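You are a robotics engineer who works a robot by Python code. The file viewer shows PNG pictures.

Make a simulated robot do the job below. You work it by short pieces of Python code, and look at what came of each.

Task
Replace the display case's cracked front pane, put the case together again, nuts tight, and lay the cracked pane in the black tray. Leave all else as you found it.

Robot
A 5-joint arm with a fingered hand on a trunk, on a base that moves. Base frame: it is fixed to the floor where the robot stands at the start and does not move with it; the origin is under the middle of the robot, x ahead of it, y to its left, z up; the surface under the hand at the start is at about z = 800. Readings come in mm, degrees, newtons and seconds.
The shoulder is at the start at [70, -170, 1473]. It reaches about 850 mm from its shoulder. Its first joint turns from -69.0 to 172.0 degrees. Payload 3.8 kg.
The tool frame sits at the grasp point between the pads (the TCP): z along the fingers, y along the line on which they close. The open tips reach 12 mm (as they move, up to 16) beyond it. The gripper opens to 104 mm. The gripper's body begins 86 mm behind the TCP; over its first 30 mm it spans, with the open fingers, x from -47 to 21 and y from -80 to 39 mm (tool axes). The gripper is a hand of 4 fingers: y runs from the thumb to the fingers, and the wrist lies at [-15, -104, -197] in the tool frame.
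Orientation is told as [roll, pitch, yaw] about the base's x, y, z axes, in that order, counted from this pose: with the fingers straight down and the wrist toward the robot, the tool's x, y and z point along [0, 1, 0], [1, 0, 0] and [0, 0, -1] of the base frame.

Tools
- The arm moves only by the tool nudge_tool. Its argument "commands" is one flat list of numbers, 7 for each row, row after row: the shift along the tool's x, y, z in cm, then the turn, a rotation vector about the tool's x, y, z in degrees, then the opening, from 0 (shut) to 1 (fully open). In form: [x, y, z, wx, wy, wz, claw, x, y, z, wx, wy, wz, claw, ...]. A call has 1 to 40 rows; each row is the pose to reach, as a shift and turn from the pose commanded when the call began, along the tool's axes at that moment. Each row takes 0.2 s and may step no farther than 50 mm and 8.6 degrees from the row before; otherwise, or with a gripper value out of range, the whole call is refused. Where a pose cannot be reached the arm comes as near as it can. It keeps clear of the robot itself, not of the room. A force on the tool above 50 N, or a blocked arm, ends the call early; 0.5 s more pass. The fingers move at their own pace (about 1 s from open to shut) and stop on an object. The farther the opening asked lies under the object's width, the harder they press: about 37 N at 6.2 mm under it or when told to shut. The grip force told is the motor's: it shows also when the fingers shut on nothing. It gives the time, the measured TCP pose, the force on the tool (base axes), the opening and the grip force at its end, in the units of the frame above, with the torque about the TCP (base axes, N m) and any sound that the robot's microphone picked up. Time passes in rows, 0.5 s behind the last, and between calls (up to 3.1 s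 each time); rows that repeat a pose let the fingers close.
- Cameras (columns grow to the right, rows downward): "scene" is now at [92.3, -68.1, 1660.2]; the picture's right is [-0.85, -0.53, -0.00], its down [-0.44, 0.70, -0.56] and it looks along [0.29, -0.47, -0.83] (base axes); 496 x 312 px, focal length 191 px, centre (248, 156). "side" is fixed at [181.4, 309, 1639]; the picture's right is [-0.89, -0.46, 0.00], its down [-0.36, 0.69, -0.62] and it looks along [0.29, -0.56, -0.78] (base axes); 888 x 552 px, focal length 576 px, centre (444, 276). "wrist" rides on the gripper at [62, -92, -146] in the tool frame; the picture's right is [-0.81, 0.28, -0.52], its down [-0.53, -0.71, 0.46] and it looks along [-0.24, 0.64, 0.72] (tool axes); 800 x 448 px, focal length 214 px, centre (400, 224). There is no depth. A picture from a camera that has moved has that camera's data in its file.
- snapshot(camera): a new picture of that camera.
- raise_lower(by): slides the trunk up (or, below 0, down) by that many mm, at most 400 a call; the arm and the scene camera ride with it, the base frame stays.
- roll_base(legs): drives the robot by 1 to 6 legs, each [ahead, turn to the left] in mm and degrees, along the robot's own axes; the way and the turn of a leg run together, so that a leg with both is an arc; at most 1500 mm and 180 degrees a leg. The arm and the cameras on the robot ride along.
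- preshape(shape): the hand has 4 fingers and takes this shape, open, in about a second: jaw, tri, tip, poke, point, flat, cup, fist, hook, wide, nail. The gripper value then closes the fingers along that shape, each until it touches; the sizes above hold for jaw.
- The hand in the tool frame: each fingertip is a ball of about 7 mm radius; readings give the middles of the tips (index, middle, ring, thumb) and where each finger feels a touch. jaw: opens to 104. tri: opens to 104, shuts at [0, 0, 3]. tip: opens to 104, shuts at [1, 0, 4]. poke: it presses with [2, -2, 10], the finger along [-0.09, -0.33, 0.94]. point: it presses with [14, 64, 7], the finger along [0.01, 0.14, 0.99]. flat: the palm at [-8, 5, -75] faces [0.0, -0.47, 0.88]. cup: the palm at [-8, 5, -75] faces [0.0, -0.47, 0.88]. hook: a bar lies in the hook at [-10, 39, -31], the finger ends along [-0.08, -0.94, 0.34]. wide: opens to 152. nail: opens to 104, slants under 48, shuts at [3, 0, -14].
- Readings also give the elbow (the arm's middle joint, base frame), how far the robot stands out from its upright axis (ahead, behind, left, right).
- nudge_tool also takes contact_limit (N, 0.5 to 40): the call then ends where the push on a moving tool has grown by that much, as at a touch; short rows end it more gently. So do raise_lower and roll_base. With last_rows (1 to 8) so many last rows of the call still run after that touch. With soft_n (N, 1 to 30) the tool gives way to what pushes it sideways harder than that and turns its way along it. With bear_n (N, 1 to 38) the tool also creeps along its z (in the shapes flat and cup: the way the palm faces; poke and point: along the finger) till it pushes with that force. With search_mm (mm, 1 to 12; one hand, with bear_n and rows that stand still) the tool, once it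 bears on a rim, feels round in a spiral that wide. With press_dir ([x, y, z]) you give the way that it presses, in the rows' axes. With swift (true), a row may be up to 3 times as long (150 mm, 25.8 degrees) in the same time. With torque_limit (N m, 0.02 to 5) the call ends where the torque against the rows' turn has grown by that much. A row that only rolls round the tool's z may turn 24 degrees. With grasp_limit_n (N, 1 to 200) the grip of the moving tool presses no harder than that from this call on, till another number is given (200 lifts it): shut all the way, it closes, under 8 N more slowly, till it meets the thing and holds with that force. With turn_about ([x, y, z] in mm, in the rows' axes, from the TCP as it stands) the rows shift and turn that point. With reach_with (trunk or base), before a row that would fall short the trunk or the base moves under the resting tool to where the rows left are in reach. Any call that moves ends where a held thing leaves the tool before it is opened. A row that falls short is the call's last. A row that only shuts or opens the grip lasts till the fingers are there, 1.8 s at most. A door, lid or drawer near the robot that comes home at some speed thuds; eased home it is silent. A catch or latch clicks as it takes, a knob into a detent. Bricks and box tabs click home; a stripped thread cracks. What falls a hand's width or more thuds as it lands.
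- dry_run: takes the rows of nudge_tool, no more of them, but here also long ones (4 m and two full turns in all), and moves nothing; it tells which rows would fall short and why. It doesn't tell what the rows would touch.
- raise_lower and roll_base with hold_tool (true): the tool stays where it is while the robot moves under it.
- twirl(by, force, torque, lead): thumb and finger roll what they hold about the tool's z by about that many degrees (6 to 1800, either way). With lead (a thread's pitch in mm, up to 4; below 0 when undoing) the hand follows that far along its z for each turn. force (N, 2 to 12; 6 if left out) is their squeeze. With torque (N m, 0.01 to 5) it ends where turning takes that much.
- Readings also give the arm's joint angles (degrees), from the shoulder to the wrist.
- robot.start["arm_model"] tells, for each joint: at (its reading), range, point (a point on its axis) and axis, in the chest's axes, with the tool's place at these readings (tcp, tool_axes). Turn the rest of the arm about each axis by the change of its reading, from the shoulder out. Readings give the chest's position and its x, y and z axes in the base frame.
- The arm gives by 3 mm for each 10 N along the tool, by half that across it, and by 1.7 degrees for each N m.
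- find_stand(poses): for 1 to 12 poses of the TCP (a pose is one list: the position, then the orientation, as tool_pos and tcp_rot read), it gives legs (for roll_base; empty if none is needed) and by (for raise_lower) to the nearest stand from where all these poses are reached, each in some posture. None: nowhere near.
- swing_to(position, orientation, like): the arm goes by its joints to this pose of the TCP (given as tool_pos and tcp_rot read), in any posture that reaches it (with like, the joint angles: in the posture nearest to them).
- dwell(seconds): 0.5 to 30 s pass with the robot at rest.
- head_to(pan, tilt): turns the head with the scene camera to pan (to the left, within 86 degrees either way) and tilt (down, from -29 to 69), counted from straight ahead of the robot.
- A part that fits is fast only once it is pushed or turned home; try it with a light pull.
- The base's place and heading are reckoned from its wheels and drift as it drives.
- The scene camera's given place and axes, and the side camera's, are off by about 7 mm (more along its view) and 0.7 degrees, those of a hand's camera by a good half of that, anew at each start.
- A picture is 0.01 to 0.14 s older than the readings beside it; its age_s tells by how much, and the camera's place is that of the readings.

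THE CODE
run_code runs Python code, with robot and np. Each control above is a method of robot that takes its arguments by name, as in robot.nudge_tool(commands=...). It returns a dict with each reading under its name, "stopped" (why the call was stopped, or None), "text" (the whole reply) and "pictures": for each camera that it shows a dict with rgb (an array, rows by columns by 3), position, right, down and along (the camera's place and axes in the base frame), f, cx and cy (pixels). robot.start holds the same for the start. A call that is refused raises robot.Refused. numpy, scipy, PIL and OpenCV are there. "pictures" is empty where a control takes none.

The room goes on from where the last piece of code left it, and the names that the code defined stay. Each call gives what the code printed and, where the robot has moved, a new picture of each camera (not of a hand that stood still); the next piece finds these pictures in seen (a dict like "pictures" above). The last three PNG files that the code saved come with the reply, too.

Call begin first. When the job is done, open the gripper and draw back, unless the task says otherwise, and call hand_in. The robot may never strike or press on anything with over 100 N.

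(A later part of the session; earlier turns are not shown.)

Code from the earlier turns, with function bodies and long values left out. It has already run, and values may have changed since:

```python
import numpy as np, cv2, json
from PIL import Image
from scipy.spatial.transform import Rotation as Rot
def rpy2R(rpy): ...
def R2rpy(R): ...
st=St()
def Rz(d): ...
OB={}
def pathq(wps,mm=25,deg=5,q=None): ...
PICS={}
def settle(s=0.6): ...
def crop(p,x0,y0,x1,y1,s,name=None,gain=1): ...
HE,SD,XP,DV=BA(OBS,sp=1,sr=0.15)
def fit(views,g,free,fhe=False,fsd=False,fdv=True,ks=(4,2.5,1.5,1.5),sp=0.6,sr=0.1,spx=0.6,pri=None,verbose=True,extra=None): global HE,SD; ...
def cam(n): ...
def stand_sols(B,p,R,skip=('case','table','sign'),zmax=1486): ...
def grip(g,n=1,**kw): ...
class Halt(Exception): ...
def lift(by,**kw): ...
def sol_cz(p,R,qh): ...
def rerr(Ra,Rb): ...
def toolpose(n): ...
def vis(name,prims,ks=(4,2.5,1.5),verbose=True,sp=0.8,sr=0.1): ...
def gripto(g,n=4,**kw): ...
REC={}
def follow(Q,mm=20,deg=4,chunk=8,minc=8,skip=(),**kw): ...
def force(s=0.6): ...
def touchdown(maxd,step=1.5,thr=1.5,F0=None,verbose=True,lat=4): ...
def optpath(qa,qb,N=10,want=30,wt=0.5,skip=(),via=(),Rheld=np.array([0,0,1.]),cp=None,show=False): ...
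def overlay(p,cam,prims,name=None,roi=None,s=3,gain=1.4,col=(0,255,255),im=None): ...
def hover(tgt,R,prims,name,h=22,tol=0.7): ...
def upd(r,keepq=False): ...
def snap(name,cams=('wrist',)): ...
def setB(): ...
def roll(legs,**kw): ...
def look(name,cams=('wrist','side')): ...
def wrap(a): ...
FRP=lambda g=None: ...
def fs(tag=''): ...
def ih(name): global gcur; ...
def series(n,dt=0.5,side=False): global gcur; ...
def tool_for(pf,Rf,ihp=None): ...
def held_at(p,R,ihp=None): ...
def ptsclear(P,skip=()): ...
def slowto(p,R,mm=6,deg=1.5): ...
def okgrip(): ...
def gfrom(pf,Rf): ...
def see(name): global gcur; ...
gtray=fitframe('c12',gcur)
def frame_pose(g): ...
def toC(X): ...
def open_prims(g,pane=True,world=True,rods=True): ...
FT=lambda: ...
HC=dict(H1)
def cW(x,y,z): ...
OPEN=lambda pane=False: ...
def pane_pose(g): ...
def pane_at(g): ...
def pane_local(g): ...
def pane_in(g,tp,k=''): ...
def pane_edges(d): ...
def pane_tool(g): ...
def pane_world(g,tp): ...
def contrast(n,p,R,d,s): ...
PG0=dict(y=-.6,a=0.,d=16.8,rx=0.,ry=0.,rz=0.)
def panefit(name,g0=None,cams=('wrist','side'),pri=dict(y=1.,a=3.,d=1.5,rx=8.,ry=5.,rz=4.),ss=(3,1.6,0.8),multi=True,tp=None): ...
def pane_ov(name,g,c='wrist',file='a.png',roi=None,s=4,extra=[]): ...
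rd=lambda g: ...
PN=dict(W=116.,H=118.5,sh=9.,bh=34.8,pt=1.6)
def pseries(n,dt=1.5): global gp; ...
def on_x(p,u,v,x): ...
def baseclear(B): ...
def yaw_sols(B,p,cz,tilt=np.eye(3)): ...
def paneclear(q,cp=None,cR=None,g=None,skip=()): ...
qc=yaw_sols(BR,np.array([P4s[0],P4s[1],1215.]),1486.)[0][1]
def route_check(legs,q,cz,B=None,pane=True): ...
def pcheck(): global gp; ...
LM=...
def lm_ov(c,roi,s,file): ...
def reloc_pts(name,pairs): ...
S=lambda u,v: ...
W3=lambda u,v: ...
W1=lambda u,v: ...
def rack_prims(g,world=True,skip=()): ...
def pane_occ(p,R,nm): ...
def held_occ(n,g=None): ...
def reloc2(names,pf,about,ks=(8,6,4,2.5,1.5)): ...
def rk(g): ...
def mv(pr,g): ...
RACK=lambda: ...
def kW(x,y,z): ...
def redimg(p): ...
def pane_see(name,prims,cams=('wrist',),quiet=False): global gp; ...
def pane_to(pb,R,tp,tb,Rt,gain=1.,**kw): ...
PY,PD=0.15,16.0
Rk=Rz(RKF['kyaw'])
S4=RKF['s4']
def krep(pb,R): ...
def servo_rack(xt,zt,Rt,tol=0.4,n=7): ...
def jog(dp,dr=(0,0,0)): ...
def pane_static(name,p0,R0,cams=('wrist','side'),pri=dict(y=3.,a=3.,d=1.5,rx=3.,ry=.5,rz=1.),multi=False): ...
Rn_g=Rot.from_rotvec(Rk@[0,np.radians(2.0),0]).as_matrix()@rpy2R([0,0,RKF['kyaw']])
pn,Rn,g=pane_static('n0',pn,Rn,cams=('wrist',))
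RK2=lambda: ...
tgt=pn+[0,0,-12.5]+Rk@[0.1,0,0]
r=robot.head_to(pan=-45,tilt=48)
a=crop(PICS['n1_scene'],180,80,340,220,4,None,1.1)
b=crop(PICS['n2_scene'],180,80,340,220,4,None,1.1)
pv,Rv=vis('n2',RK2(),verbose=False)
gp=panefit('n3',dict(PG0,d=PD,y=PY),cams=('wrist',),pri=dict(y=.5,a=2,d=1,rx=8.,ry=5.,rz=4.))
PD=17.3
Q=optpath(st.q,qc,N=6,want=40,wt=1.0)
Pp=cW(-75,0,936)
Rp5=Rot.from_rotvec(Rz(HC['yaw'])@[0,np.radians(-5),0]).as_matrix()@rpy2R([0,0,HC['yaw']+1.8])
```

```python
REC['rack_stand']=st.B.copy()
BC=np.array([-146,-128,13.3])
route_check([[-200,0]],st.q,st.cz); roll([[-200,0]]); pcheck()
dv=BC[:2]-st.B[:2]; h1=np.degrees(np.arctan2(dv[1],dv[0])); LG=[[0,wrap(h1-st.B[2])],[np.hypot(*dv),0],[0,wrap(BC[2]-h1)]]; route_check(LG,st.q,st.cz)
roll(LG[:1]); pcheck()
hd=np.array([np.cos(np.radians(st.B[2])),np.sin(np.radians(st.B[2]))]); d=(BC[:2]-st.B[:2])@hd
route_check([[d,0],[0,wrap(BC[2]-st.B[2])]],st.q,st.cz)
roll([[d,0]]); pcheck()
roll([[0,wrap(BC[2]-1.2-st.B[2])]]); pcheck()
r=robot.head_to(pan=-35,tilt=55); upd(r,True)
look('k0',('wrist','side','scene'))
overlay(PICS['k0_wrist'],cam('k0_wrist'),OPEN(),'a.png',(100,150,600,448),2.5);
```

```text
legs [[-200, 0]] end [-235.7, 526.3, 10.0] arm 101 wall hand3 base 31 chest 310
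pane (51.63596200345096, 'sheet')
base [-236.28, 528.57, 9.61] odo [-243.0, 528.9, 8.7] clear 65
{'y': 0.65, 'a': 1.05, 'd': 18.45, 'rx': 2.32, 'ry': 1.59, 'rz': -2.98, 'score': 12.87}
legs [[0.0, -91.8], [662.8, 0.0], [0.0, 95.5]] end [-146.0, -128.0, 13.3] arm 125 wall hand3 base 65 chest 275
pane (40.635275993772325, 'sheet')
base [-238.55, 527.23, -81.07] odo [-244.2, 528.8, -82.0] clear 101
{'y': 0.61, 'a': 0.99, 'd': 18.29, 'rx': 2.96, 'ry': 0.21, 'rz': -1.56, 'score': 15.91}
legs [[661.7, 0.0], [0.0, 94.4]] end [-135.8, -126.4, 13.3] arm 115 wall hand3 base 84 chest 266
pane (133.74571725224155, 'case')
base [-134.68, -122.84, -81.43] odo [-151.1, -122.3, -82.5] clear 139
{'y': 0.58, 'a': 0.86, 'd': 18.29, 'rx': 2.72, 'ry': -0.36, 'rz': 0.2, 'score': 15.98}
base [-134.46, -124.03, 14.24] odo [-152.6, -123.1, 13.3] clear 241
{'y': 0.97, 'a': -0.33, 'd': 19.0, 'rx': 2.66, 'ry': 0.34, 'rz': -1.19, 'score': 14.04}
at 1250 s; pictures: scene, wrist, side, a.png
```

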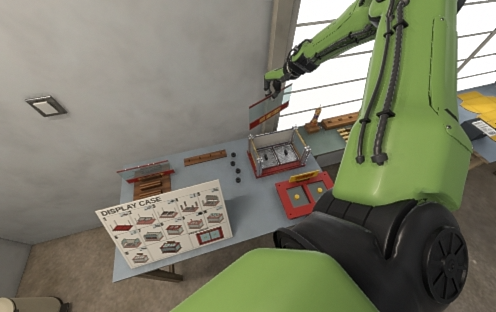

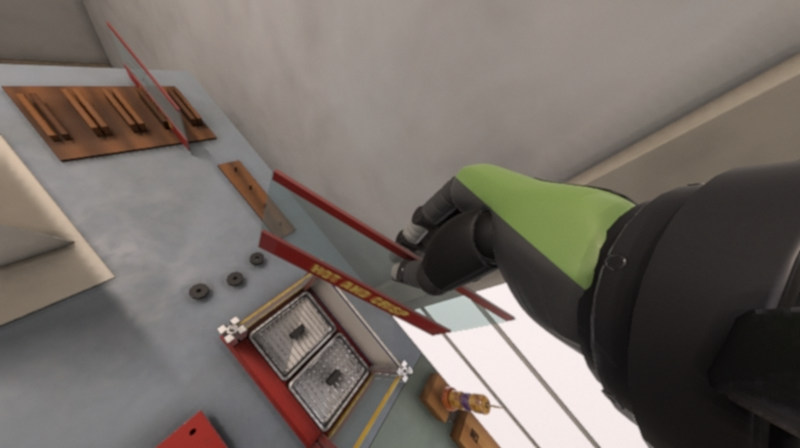

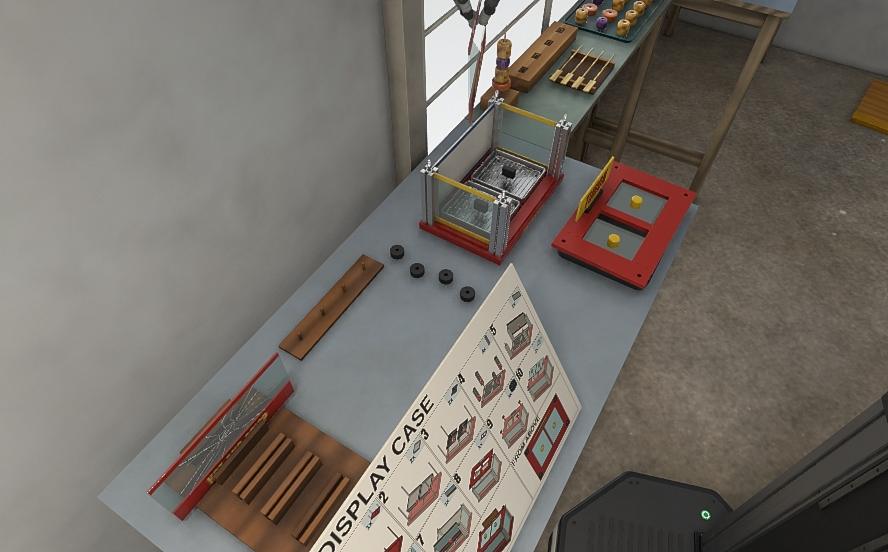

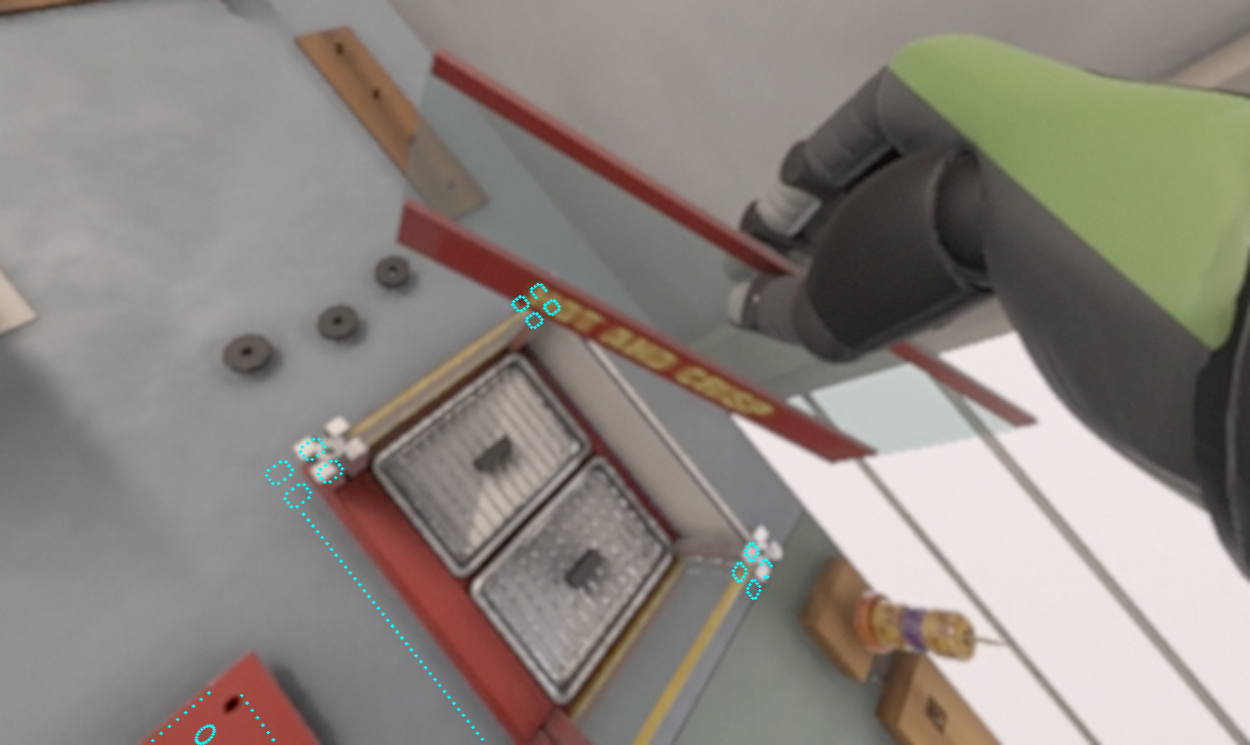

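```python
K=lambda u,v:(100+u/2.5,150+v/2.5)
pf_,Rf_=frame_pose(gtray)
reloc_pts('k0_wrist',[(cW(-75,125,951),K(331,449)),(cW(75,-125,951),K(764,553)),(pf_+Rf_@[75,125,0],K(232,704)),(LM['FL'],K(392,269)),(LM['BL'],K(338,320)),(LM['FR'],K(247,352))])
gp=panefit('k0',dict(gp,y=PY,d=PD),cams=('wrist',),pri=dict(y=.3,a=2,d=1,rx=8.,ry=5.,rz=4.),multi=False); gp.pop('score'); print(rd(gp))
reloc2(['k0'],OPEN()+RACK(),cW(0,0,0),ks=(4,3,2,1.5))
Rc=Rz(HC['yaw'])
def tool_for_pane(tb,Rt,g):
    p,R=pane_tool(g); Rtool=Rt@R.T; return tb+Rt@[0,0,PN['H']]-Rtool@p,Rtool
p,R=tool_for_pane(cW(-75,0,992),Rc,gp); cz,q=sol_cz(p,R,[-53,109,102,-23,121]); print(p,R2rpy(R),cz,q)
```

```text
seen offset [-3.79  8.81  7.56] res [-13.8  11.7  -3.8 -15.6   0.5  13.6  10.7  -6.4   3.3 -15.7  17.   -4.7]
base now [-93.55, -54.22, 6.67]
{'y': 0.45, 'a': -0.95, 'd': 19.3, 'rx': 2.43, 'ry': 0.68, 'rz': -1.33}
x=0.57(0.72) y=-6.90(0.79) th=0.43(0.09)
   k0_wrist 92 / 219 med 0.79 [-0.0, 0.02, 0.07, 0.01, 0.0, -0.0]
base now [-90.7, -42.95, 6.24]
[ 409.89 -490.35 1094.38] [-0.65 -2.44 -5.38] 1481.9604711214868 [-53.66 107.16  96.94 -15.16 115.97]
at 1250 s; pictures: none, as the robot has not moved
```

```python
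DV.pop('k0_wrist',None)
reloc_pts('k0_wrist',[(cW(-75,125,951),K(331,449)),(cW(75,-125,951),K(764,553)),(pf_+Rf_@[75,125,0],K(232,704)),(LM['BL'],K(392,269)),(LM['FR'],K(338,320)),(LM['BR'],K(247,352))])
reloc2(['k0'],OPEN()+RACK(),cW(0,0,0),ks=(4,3,2,1.5))
overlay(PICS['k0_wrist'],cam('k0_wrist'),OPEN()+RACK(),'a.png',(0,50,600,448),2);
gp=panefit('k0',dict(gp,y=PY,d=PD),cams=('wrist',),pri=dict(a=2,d=1,rx=8.,ry=5.,rz=4.),multi=False); gp.pop('score'); print(rd(gp))
gq=dict(gp,rx=3.2,ry=0.4,rz=-1.6,d=17.3,a=.8)
p,R=tool_for_pane(cW(-75,0,992),Rc,gq); cz,q=sol_cz(p,R,[-53,109,102,-23,121]); print(p,R2rpy(R),cz,q)
```

```text
seen offset [17.53  0.28 -8.08] res [ 0.1  0.3 -1.  -0.5  0.3  0.5  1.5  0.2 -0.2 -0.1 -0.6 -0.5]
base now [-148.5, -125.67, 14.32]
x=-0.40(0.68) y=0.44(0.60) th=-0.08(0.08)
   k0_wrist 224 / 251 med 0.24 [0.0, -0.0, 0.15, -0.04, -0.03, 0.0]
base now [-148.62, -127.0, 14.4]
{'y': 0.15, 'a': -1.12, 'd': 19.63, 'rx': 2.32, 'ry': 0.8, 'rz': -1.39}
[ 410.01 -492.14 1096.39] [-0.36 -3.21 -5.65] 1487.454031294017 [-56.72 110.95 100.33 -24.32 126.91]
at 1250 s; pictures: a.png
```

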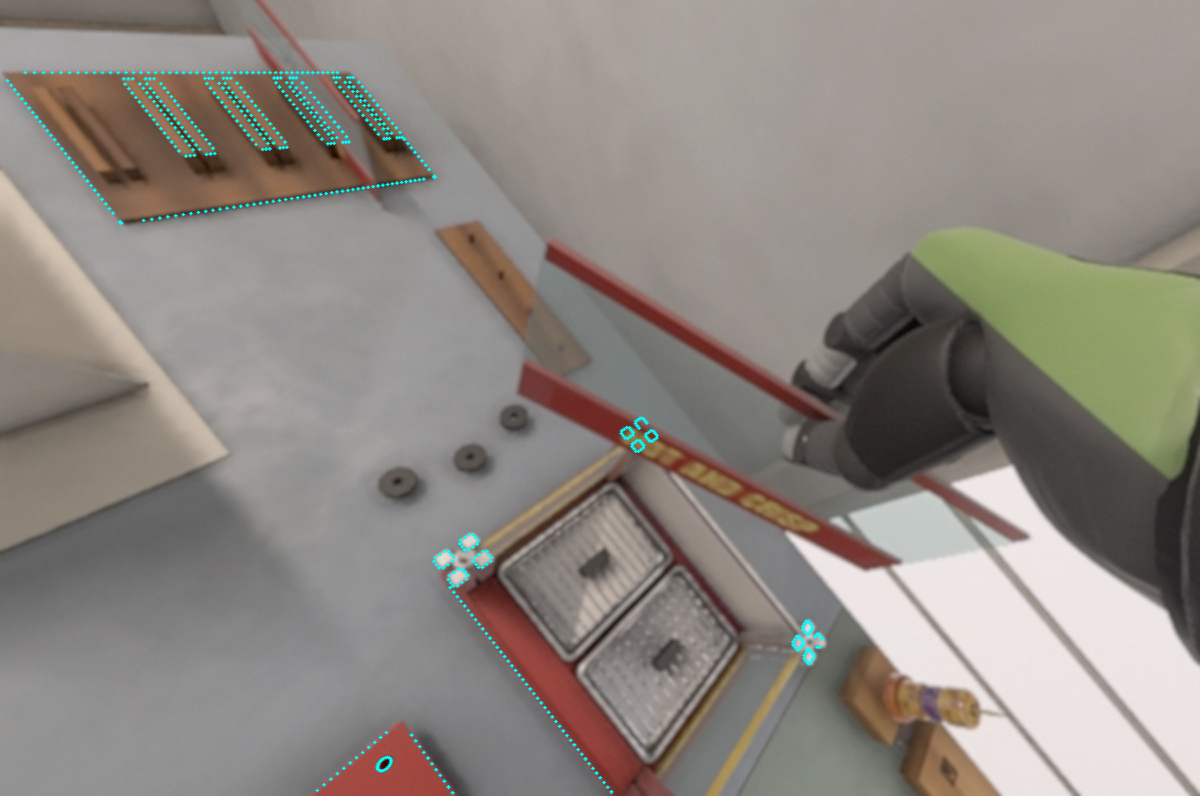

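```python
def pane_edges(d):
    W,H,sh,bh,pt=[d[k] for k in('W','H','sh','bh','pt')]; ys=np.linspace(-W+4,W-4,40); X=[];N=[];w=[]
    for z,s,ww in((0,-1,.1),(-sh,1,1),(-H+bh,-1,.1),(-H,1,1)):
        X+=[[-pt,y,z] for y in ys]; N+=[[0,0,s]]*len(ys); w+=[ww]*len(ys)
    for s in(-1,1):
        for z in list(np.linspace(-H+4,-H+bh-8,8))+[-sh*.35,-sh*.65]: X.append([-pt,s*W,z]); N.append([0,-s,0]); w.append(1)
    return np.array(X),np.array(N,float),np.array(w)
# check the re-weighted fit on the old pane's in-slot views
for n in ['p9_1','p9_2','pa_0']:
    g=panefit(n,dict(PG0,y=.15,d=16.),cams=('wrist',),pri=dict(y=.5,a=2,rx=8.,ry=5.,rz=4.),multi=False,ss=(1.6,.8)); pp,RR=pane_world(g,toolpose(n+'_wrist'))
    print(n,rd(g),[Rc.T@(pp+RR@[0,s*116,-PN['H']]-cW(-75,0,951)) for s in(1,-1)])
Q=optpath(st.q,q,N=6,want=40,wt=1.0); print([('%.0f %s'%paneclear(q_)) for q_ in pathq(Q,25,5)])
follow(Q,mm=12,deg=2.5,minc=30); settle()
def pane_see(name,prims,cams=('wrist',)):
    global gp
    look(name,cams); n=name+'_wrist'
    fit({n:lambda g:prims+pane_occ(*pane_world(gp,toolpose(n)),'held')},{},[],ks=(3,2,1.5),sp=.8,sr=.1,verbose=False)
    g0={k:gp[k] for k in PG0}; g0.update(y=PY,d=PD)
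    gp=panefit(name,g0,cams=cams,pri=dict(y=.5,a=2,rx=8.,ry=5.,rz=4.),multi=False,ss=(3,1.6,0.8))
    tp=toolpose(n); p,R=pane_world(gp,tp); return p+R@[0,0,-PN['H']],R,tp
def crep(pb,R):
    e=[Rc.T@(pb+R@[0,y,0]-cW(-75,0,951)) for y in(116,-116)]; print('t',st.r['time_s'],'ends',e[0],e[1],'tilt',rerr(Rc,R),rd(gp)); return e
pb,R_,tp=pane_see('k1',OPEN(),('wrist','side')); crep(pb,R_)
pane_ov('k1',gp,roi=(210,150,540,400),extra=OPEN()+held_occ('k1')); pane_ov('k1',gp,'side','b.png',roi=(480,60,600,220),s=7,extra=OPEN()+held_occ('k1'))
```

```text
p9_1 {'y': -0.15, 'a': 0.46, 'd': 16.0, 'rx': 0.13, 'ry': 1.13, 'rz': -0.55, 'score': 10.01} [array([ -1.04, 117.76, -46.81]), array([   1.32, -114.17,  -52.23])]
p9_2 {'y': -0.14, 'a': 1.24, 'd': 16.0, 'rx': 0.09, 'ry': 0.09, 'rz': -0.1, 'score': 10.83} [array([ -0.  , 117.17, -13.95]), array([   0.74, -114.83,  -15.25])]
pa_0 {'y': -0.18, 'a': 0.8, 'd': 16.0, 'rx': -0.13, 'ry': 0.62, 'rz': -0.37, 'score': 11.25} [array([ -0.54, 117.53,  -2.52]), array([   1.08, -114.44,   -5.68])]
path: rows 17 max tilt 3.2 clear 105.0 ('case', 'hand2') ends 123.1 105.0
['120 case', '107 case', '94 case', '82 case', '70 case', '59 case', '48 case', '37 case', '28 case', '19 case', '17 case', '15 case']
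t 1256.4 ends [  0.43 115.76  41.24] [  -0.51 -116.23   39.14] tilt [-0.54 -0.32  0.23] {'y': 1.27, 'a': -0.29, 'd': 17.3, 'rx': 3.44, 'ry': 0.91, 'rz': -1.21, 'score': 22.69}
at 1256 s; pictures: scene, wrist, side, a.png, b.png
```

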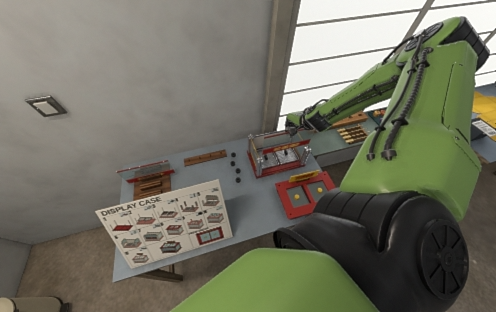

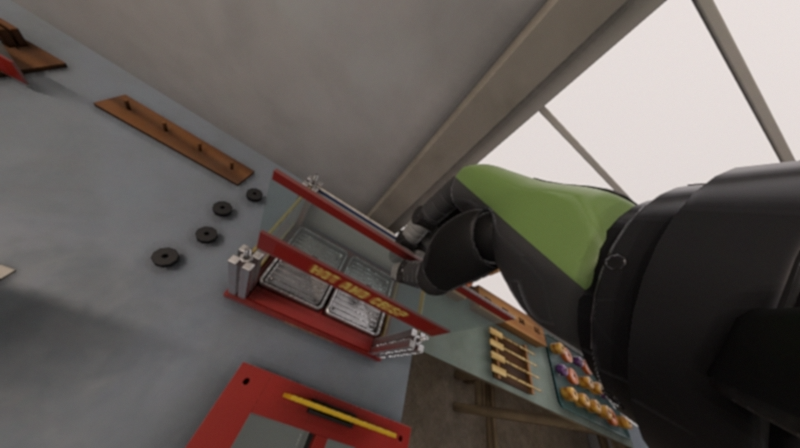

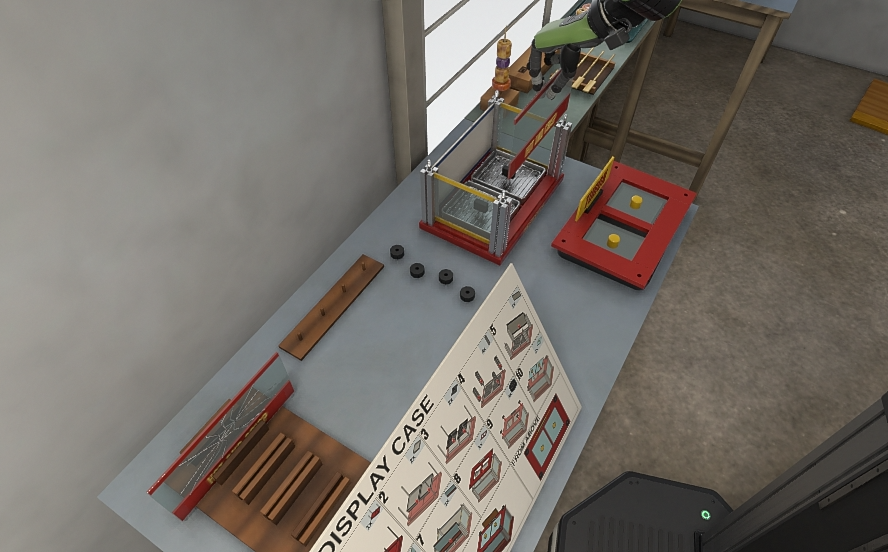

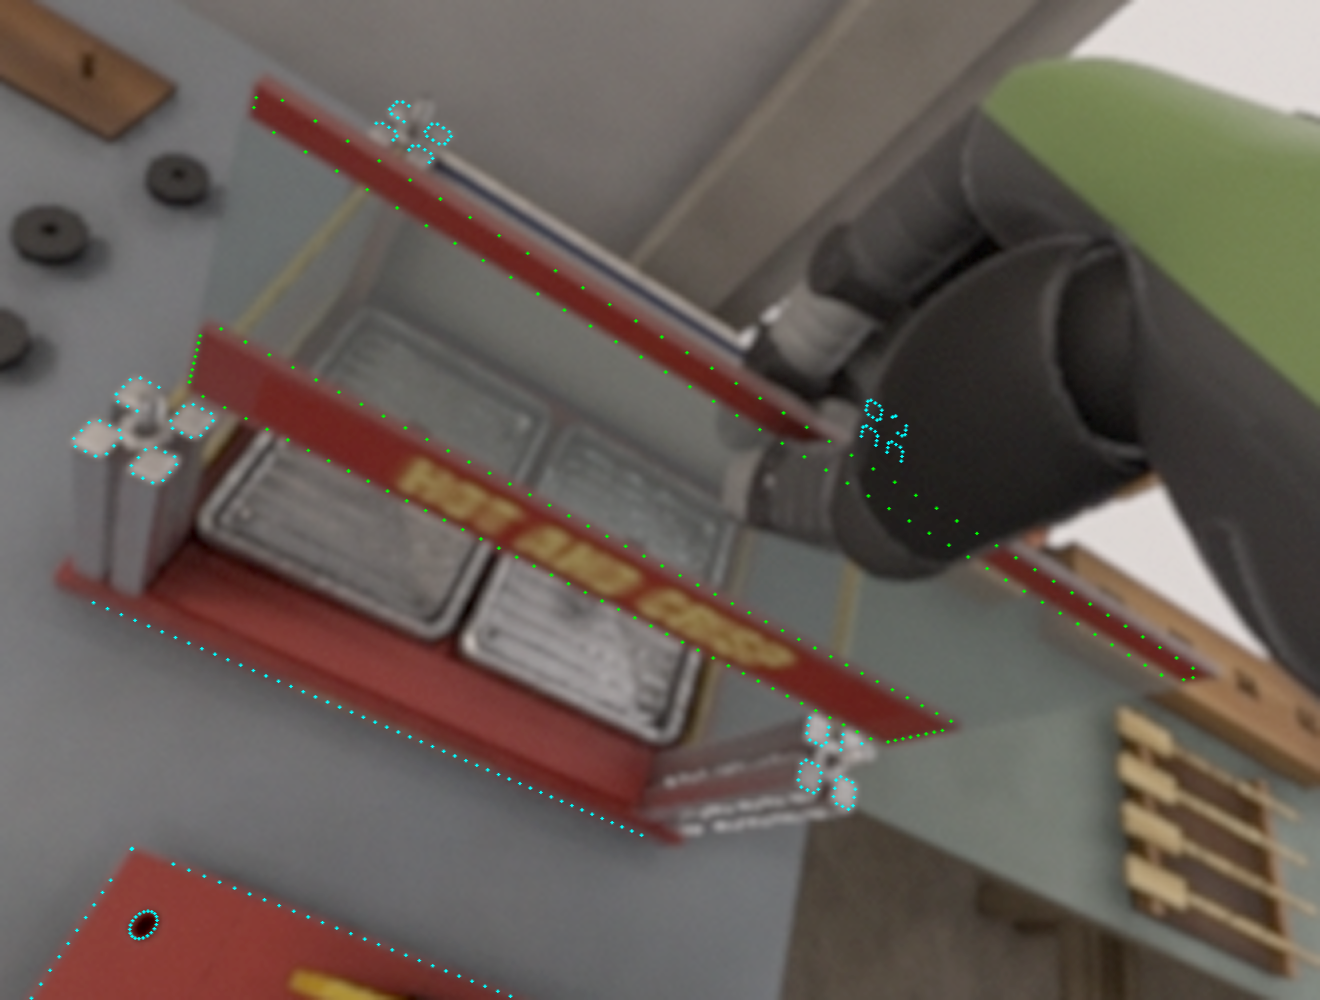

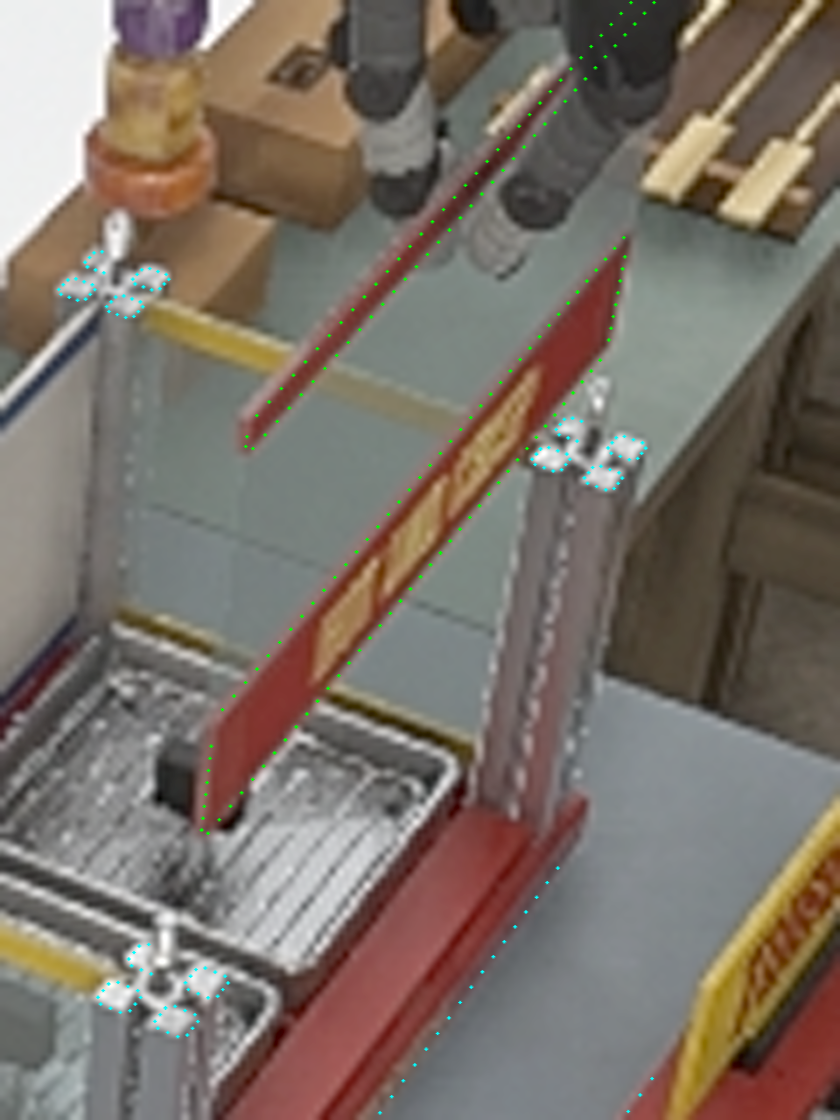

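```python
PD,PY=18.2,0.4
Rct=Rc@Rot.from_rotvec([np.radians(1.5),0,0]).as_matrix()
lift(-20,contact_limit=2); settle()
def servo_case(zt,Rt,xt=0.3,yt=0.5,n=7,tol=0.7):
    pb,R_,tp=pane_see('k2',OPEN())
    for i in range(n):
        e=crep(pb,R_)
        if abs(e[1][0]-xt)<tol and abs(e[0][0]-xt)<1.5*tol and abs((e[0][1]+e[1][1])/2-yt)<1.0 and abs((e[0][2]+e[1][2])/2-zt)<2: return e,True
        pane_to(pb,R_,tp,cW(-75+xt,yt,951+zt),Rt,gain=.85); settle()
        pb,R_,tp=pane_see('k2',OPEN())
    return crep(pb,R_),False
e,ok=servo_case(10,Rct)
F0=force(); pb,R_,tp=pane_see('k2',OPEN()); e=crep(pb,R_); print(F0,ok)
pane_ov('k2',gp,roi=(210,150,540,400),extra=OPEN()+held_occ('k2'))
```

```text
t 1259.0 ends [ -0.23 115.91  22.45] [  -1.74 -116.09   21.46] tilt [-0.28 -0.45  0.37] {'y': 0.91, 'a': -0.2, 'd': 18.2, 'rx': 3.28, 'ry': 0.83, 'rz': -1.18, 'score': 11.8}
t 1261.1 ends [  0.11 116.12  14.04] [   0.   -115.83    9.29] tilt [-1.18 -0.02  0.02] {'y': 0.88, 'a': -0.19, 'd': 18.2, 'rx': 3.59, 'ry': 0.58, 'rz': -1.01, 'score': 11.74}
t 1261.7 ends [  0.16 116.1   13.98] [  -0.01 -115.85    9.3 ] tilt [-1.16  0.    0.04] {'y': 0.86, 'a': -0.12, 'd': 18.2, 'rx': 3.57, 'ry': 0.55, 'rz': -0.99, 'score': 11.66}
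[ 0.32  0.05 -0.95] True
at 1262 s; pictures: scene, wrist, side, a.png
```

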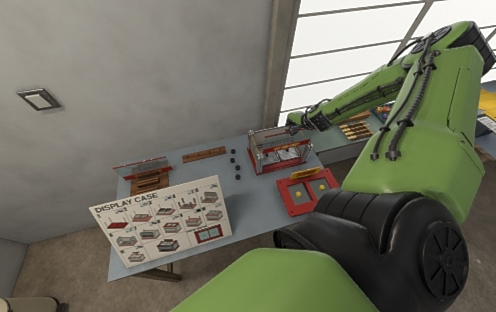

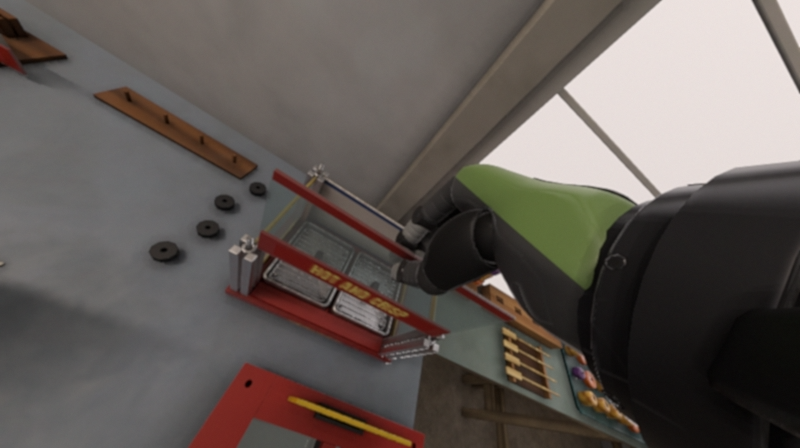

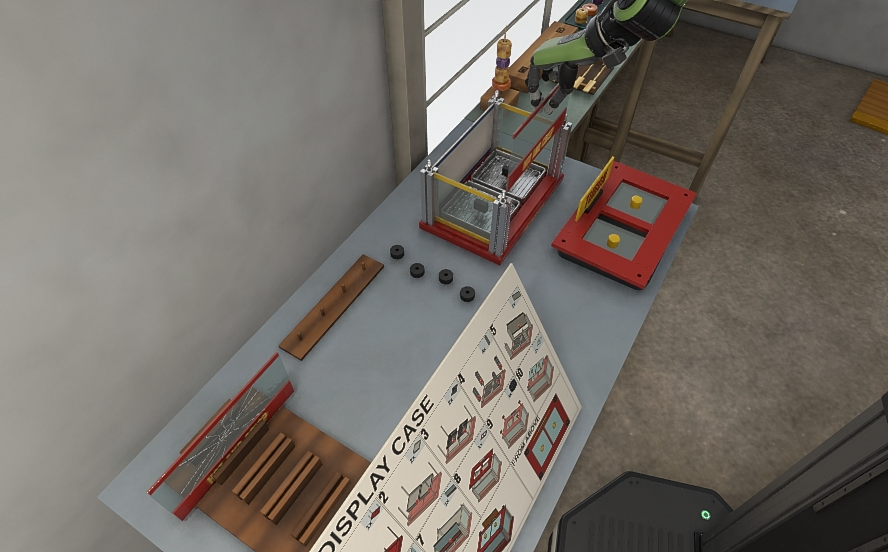

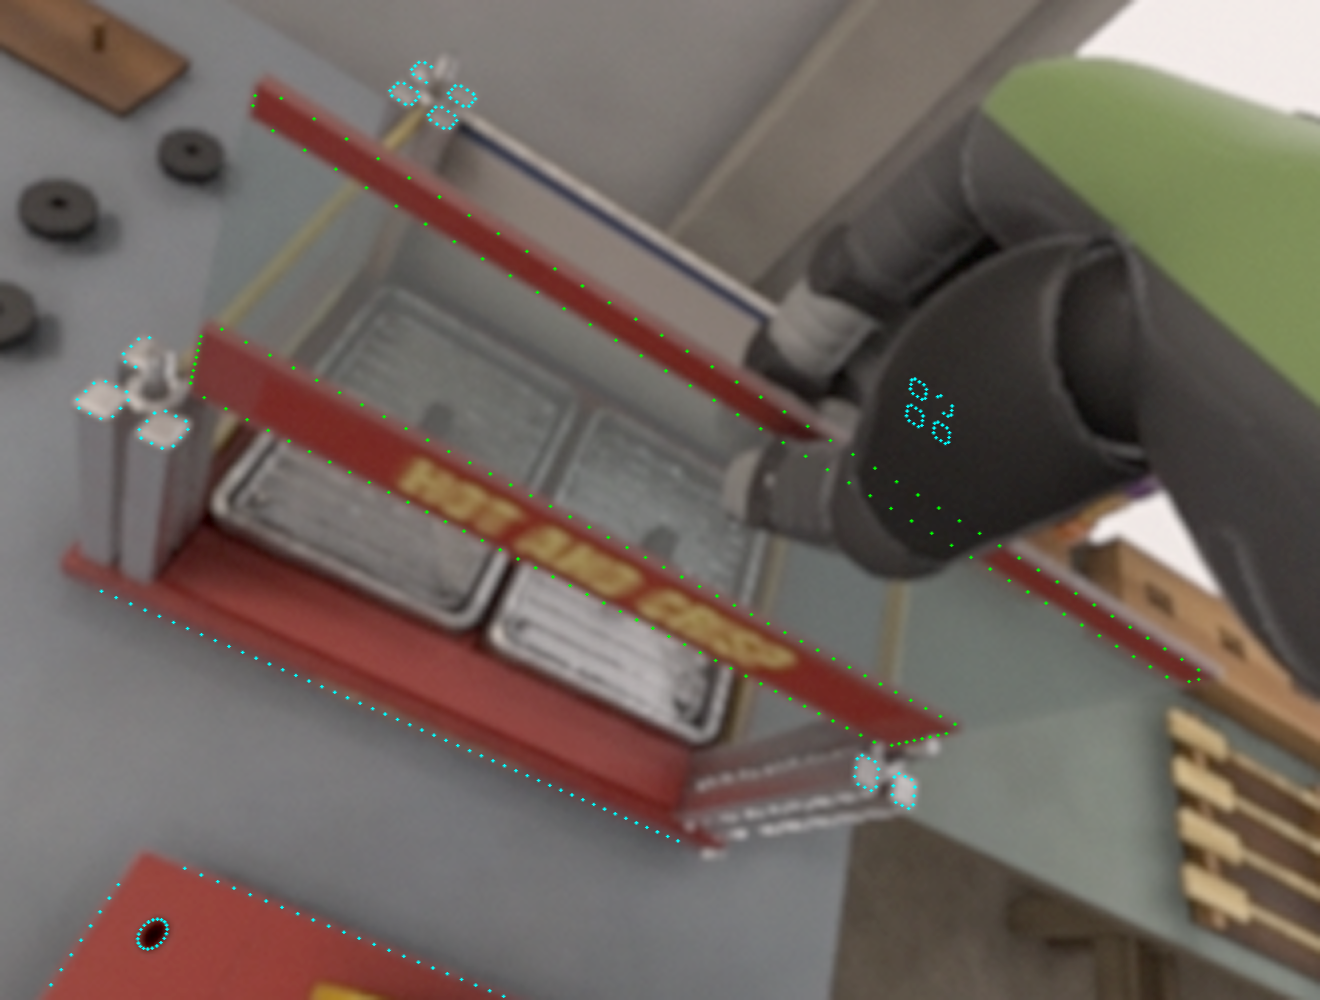

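```python
ry0=gp['ry']
for i,s in enumerate((5,4,4,4,4,5)):
    lift(-s); F=force()-F0; pb,R_,tp=pane_see('k3',OPEN()); print(F,end=' '); e=crep(pb,R_)
    if F[2]>0.9 or abs(gp['ry']-ry0)>2.2: print('contact?'); break
    if (e[1][2]>0 and abs(e[1][0]-.3)>1.5) or (e[0][2]>0 and abs(e[0][0]-.3)>1.7): print('off line'); break
pane_ov('k3',gp,roi=(210,150,540,400),extra=OPEN()+held_occ('k3'))
```

```text
[-0.26 -0.18  0.22] t 1263.0 ends [ -0.17 116.09   8.45] [  -0.82 -115.87    4.27] tilt [-1.05 -0.21  0.16] {'y': 0.86, 'a': 0.01, 'd': 18.2, 'rx': 3.54, 'ry': 0.49, 'rz': -0.95, 'score': 11.63}
[-0.1  -0.24 -0.14] t 1264.2 ends [ -0.12 115.35   4.86] [  -0.69 -116.62    0.68] tilt [-1.05 -0.13  0.14] {'y': 0.88, 'a': 0.02, 'd': 18.2, 'rx': 3.54, 'ry': 0.45, 'rz': -0.94, 'score': 11.78}
[-0.47 -0.31  0.09] t 1265.4 ends [ -0.18 115.82   1.85] [  -0.23 -116.1    -3.96] tilt [-1.45 -0.19  0.01] {'y': 0.91, 'a': -0.13, 'd': 18.2, 'rx': 3.64, 'ry': 0.79, 'rz': -1.01, 'score': 11.73}
[-0.24 -0.32  0.01] t 1266.6 ends [ -0.02 115.89  -2.29] [  -0.76 -116.03   -8.14] tilt [-1.44  0.09  0.18] {'y': 0.89, 'a': -0.12, 'd': 18.2, 'rx': 3.4, 'ry': 0.83, 'rz': -0.91, 'score': 11.59}
[-0.13 -0.22  0.2 ] t 1267.8 ends [  0.45 115.82  -6.38] [  -0.64 -116.11  -11.93] tilt [-1.37  0.08  0.27] {'y': 0.88, 'a': -0.19, 'd': 18.2, 'rx': 3.39, 'ry': 0.8, 'rz': -0.83, 'score': 11.41}
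[-0.56 -0.01 -0.11] t 1269.0 ends [  0.59 115.85 -11.52] [  -0.46 -116.08  -17.09] tilt [-1.37  0.13  0.26] {'y': 0.96, 'a': -0.26, 'd': 18.2, 'rx': 3.32, 'ry': 0.76, 'rz': -0.84, 'score': 11.13}
at 1269 s; pictures: scene, wrist, side, a.png
```

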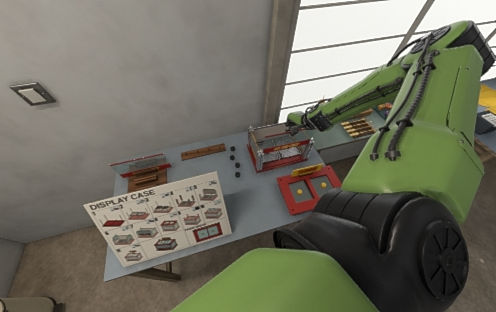

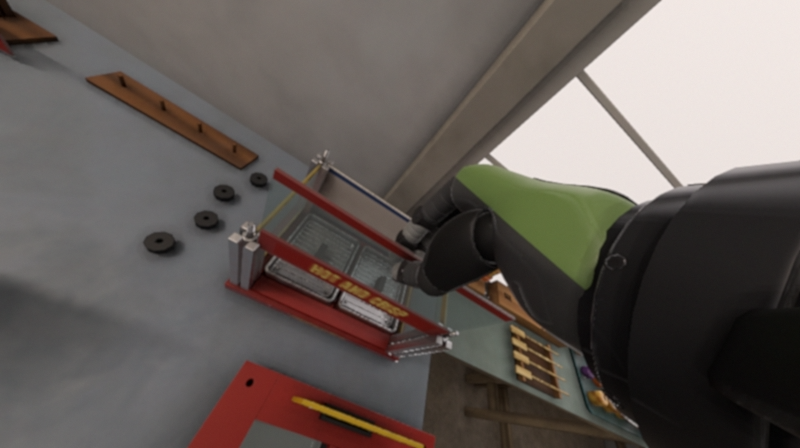

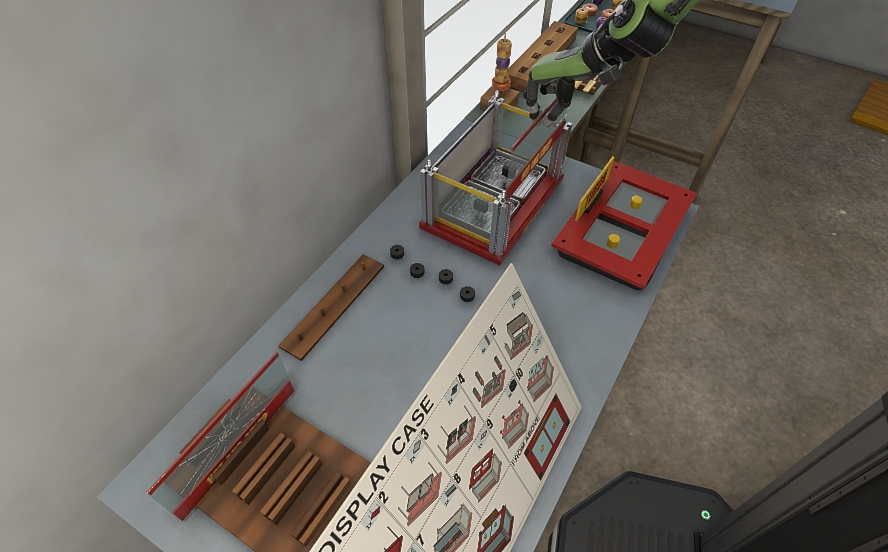

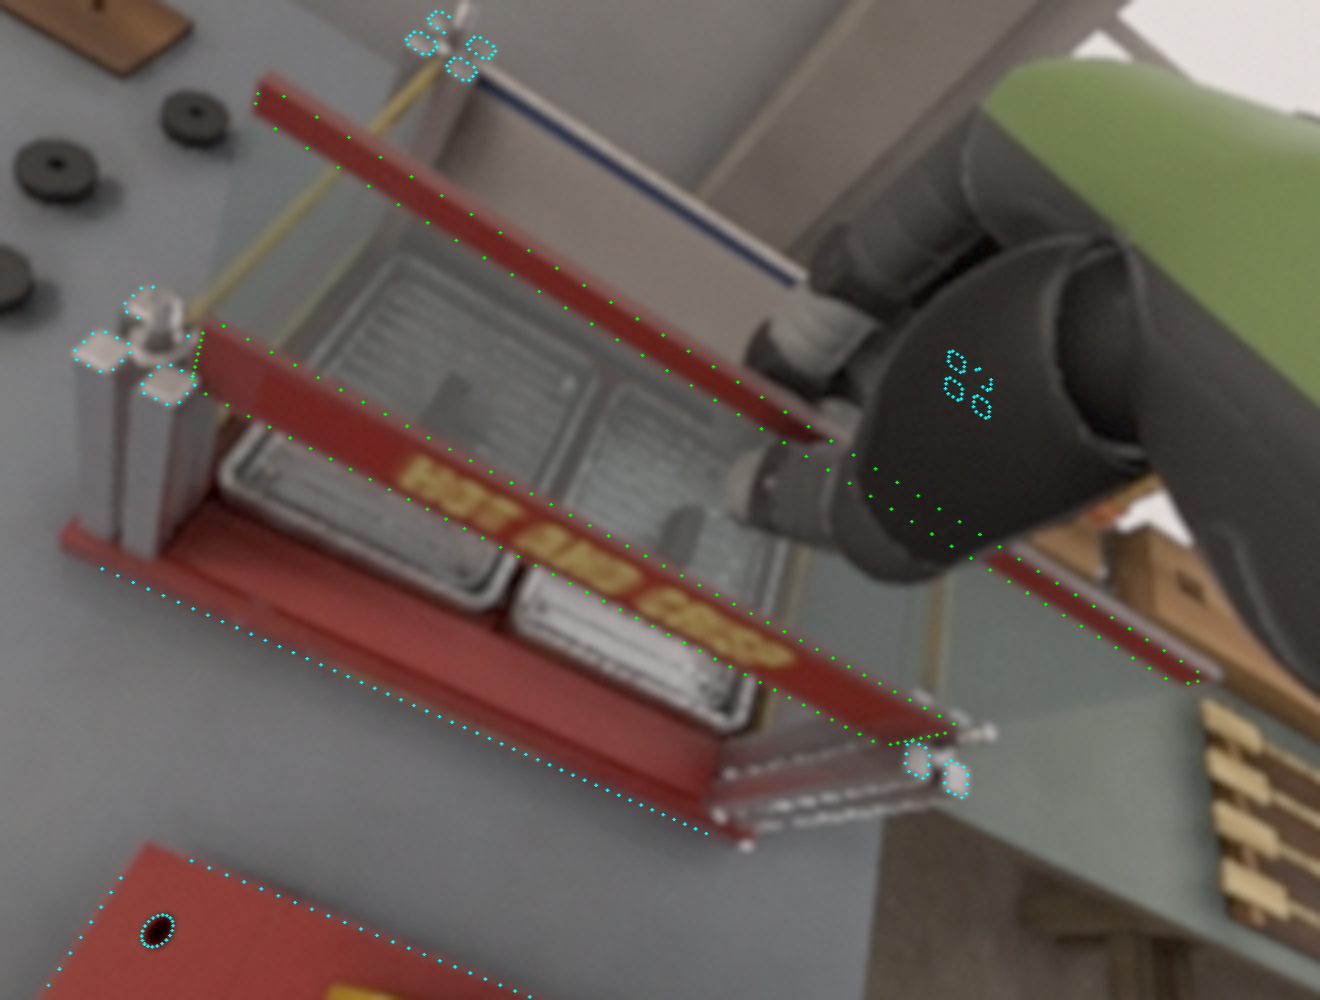

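```python
pane_to(pb,R_,tp,cW(-75+0.1,0.2,951-16),Rc,gain=1.); settle()
pb,R_,tp=pane_see('k3',OPEN()); e=crep(pb,R_)
r=lift(-45,contact_limit=2); settle(); pb,R_,tp=pane_see('k3',OPEN()); e=crep(pb,R_); print(force()-F0)
if r['stopped']: raise Halt('stopped')
r=lift(-48,contact_limit=2); settle(); pb,R_,tp=pane_see('k3',OPEN()); e=crep(pb,R_); print(force()-F0)
if r['stopped']: raise Halt('stopped')
d_,F_=touchdown(16,1.5,1.6,F0)
pb,R_,tp=pane_see('k4',OPEN(),('wrist','side')); e=crep(pb,R_); print('TCP z',tp[0][2],'top',(pb+R_@[0,0,PN['H']])[2]); fs()
a=crop(PICS['k4_wrist'],210,140,540,380,3.6,None,1.4); Image.fromarray(a).save('a.png')
a=crop(PICS['p7_wrist'],210,140,540,380,3.6,None,1.4); Image.fromarray(a).save('b.png')
```

```text
t 1271.1 ends [  0.37 117.48 -15.13] [  -1.13 -114.51  -16.26] tilt [-0.28 -0.05  0.37] {'y': 0.79, 'a': -0.29, 'd': 18.2, 'rx': 3.61, 'ry': 0.76, 'rz': -0.72, 'score': 11.13}
t 1274.9 ends [ -0.11 117.63 -59.73] [  -0.65 -114.36  -61.42] tilt [-0.43 -0.13  0.13] {'y': 0.82, 'a': -0.51, 'd': 18.2, 'rx': 3.79, 'ry': 0.89, 'rz': -0.97, 'score': 10.59}
[-0.06  0.03  0.15]
t 1279.9 ends [   0.15  117.86 -108.67] [  -0.45 -114.14 -110.33] tilt [-0.4   0.19  0.15] {'y': 0.77, 'a': -0.42, 'd': 18.2, 'rx': 3.46, 'ry': 0.88, 'rz': -0.95, 'score': 6.49}
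[-0.27  0.    0.09]
touchdown [(1.5, np.float64(943.4), [-0.2, -0.2, -0.0]), (3.0, np.float64(941.9), [-0.5, 0.0, -0.0]), (4.5, np.float64(942.3), [-0.2, -0.3, 0.0]), (6.0, np.float64(938.6), [-0.4, 0.1, 0.0]), (7.5, np.float64(937.5), [-0.1, 0.1, 0.1]), (9.0, np.float64(936.6), [-0.1, -0.1, 0.3]), (10.5, np.float64(934.8), [-0.3, 0.1, -0.2]), (12.0, np.float64(933.8), [-0.1, -0.5, 0.5]), (13.5, np.float64(932.8), [-0.3, -0.2, 4.6])]
t 1291.3 ends [ -15.89  111.51 -123.97] [ -22.49 -120.22 -114.76] tilt [  1.37 -10.66   1.84] {'y': -0.14, 'a': -2.49, 'd': 18.2, 'rx': 14.27, 'ry': -1.77, 'rz': 0.6, 'score': 15.93}
TCP z 933.2850705857725 top 947.7632324963723
 t 1291.3 z 932.8 F [0.06, -0.17, 3.6] M [-0.01, 0.0, 0.0] w 0.0 gf 8.4 tips [[7.6, 5.1, 3.7], [-8.3, 5.4, 4.3], [-25.6, -3.5, -66.4], [-0.2, -7.1, 3.7]] ['touch: [[7.8, 0.9, 3.3], [-9.0, 2.6, 2.5], -, [0.9, -2.5, 3.4]]']
at 1291 s; pictures: scene, wrist, side, a.png, b.png
```

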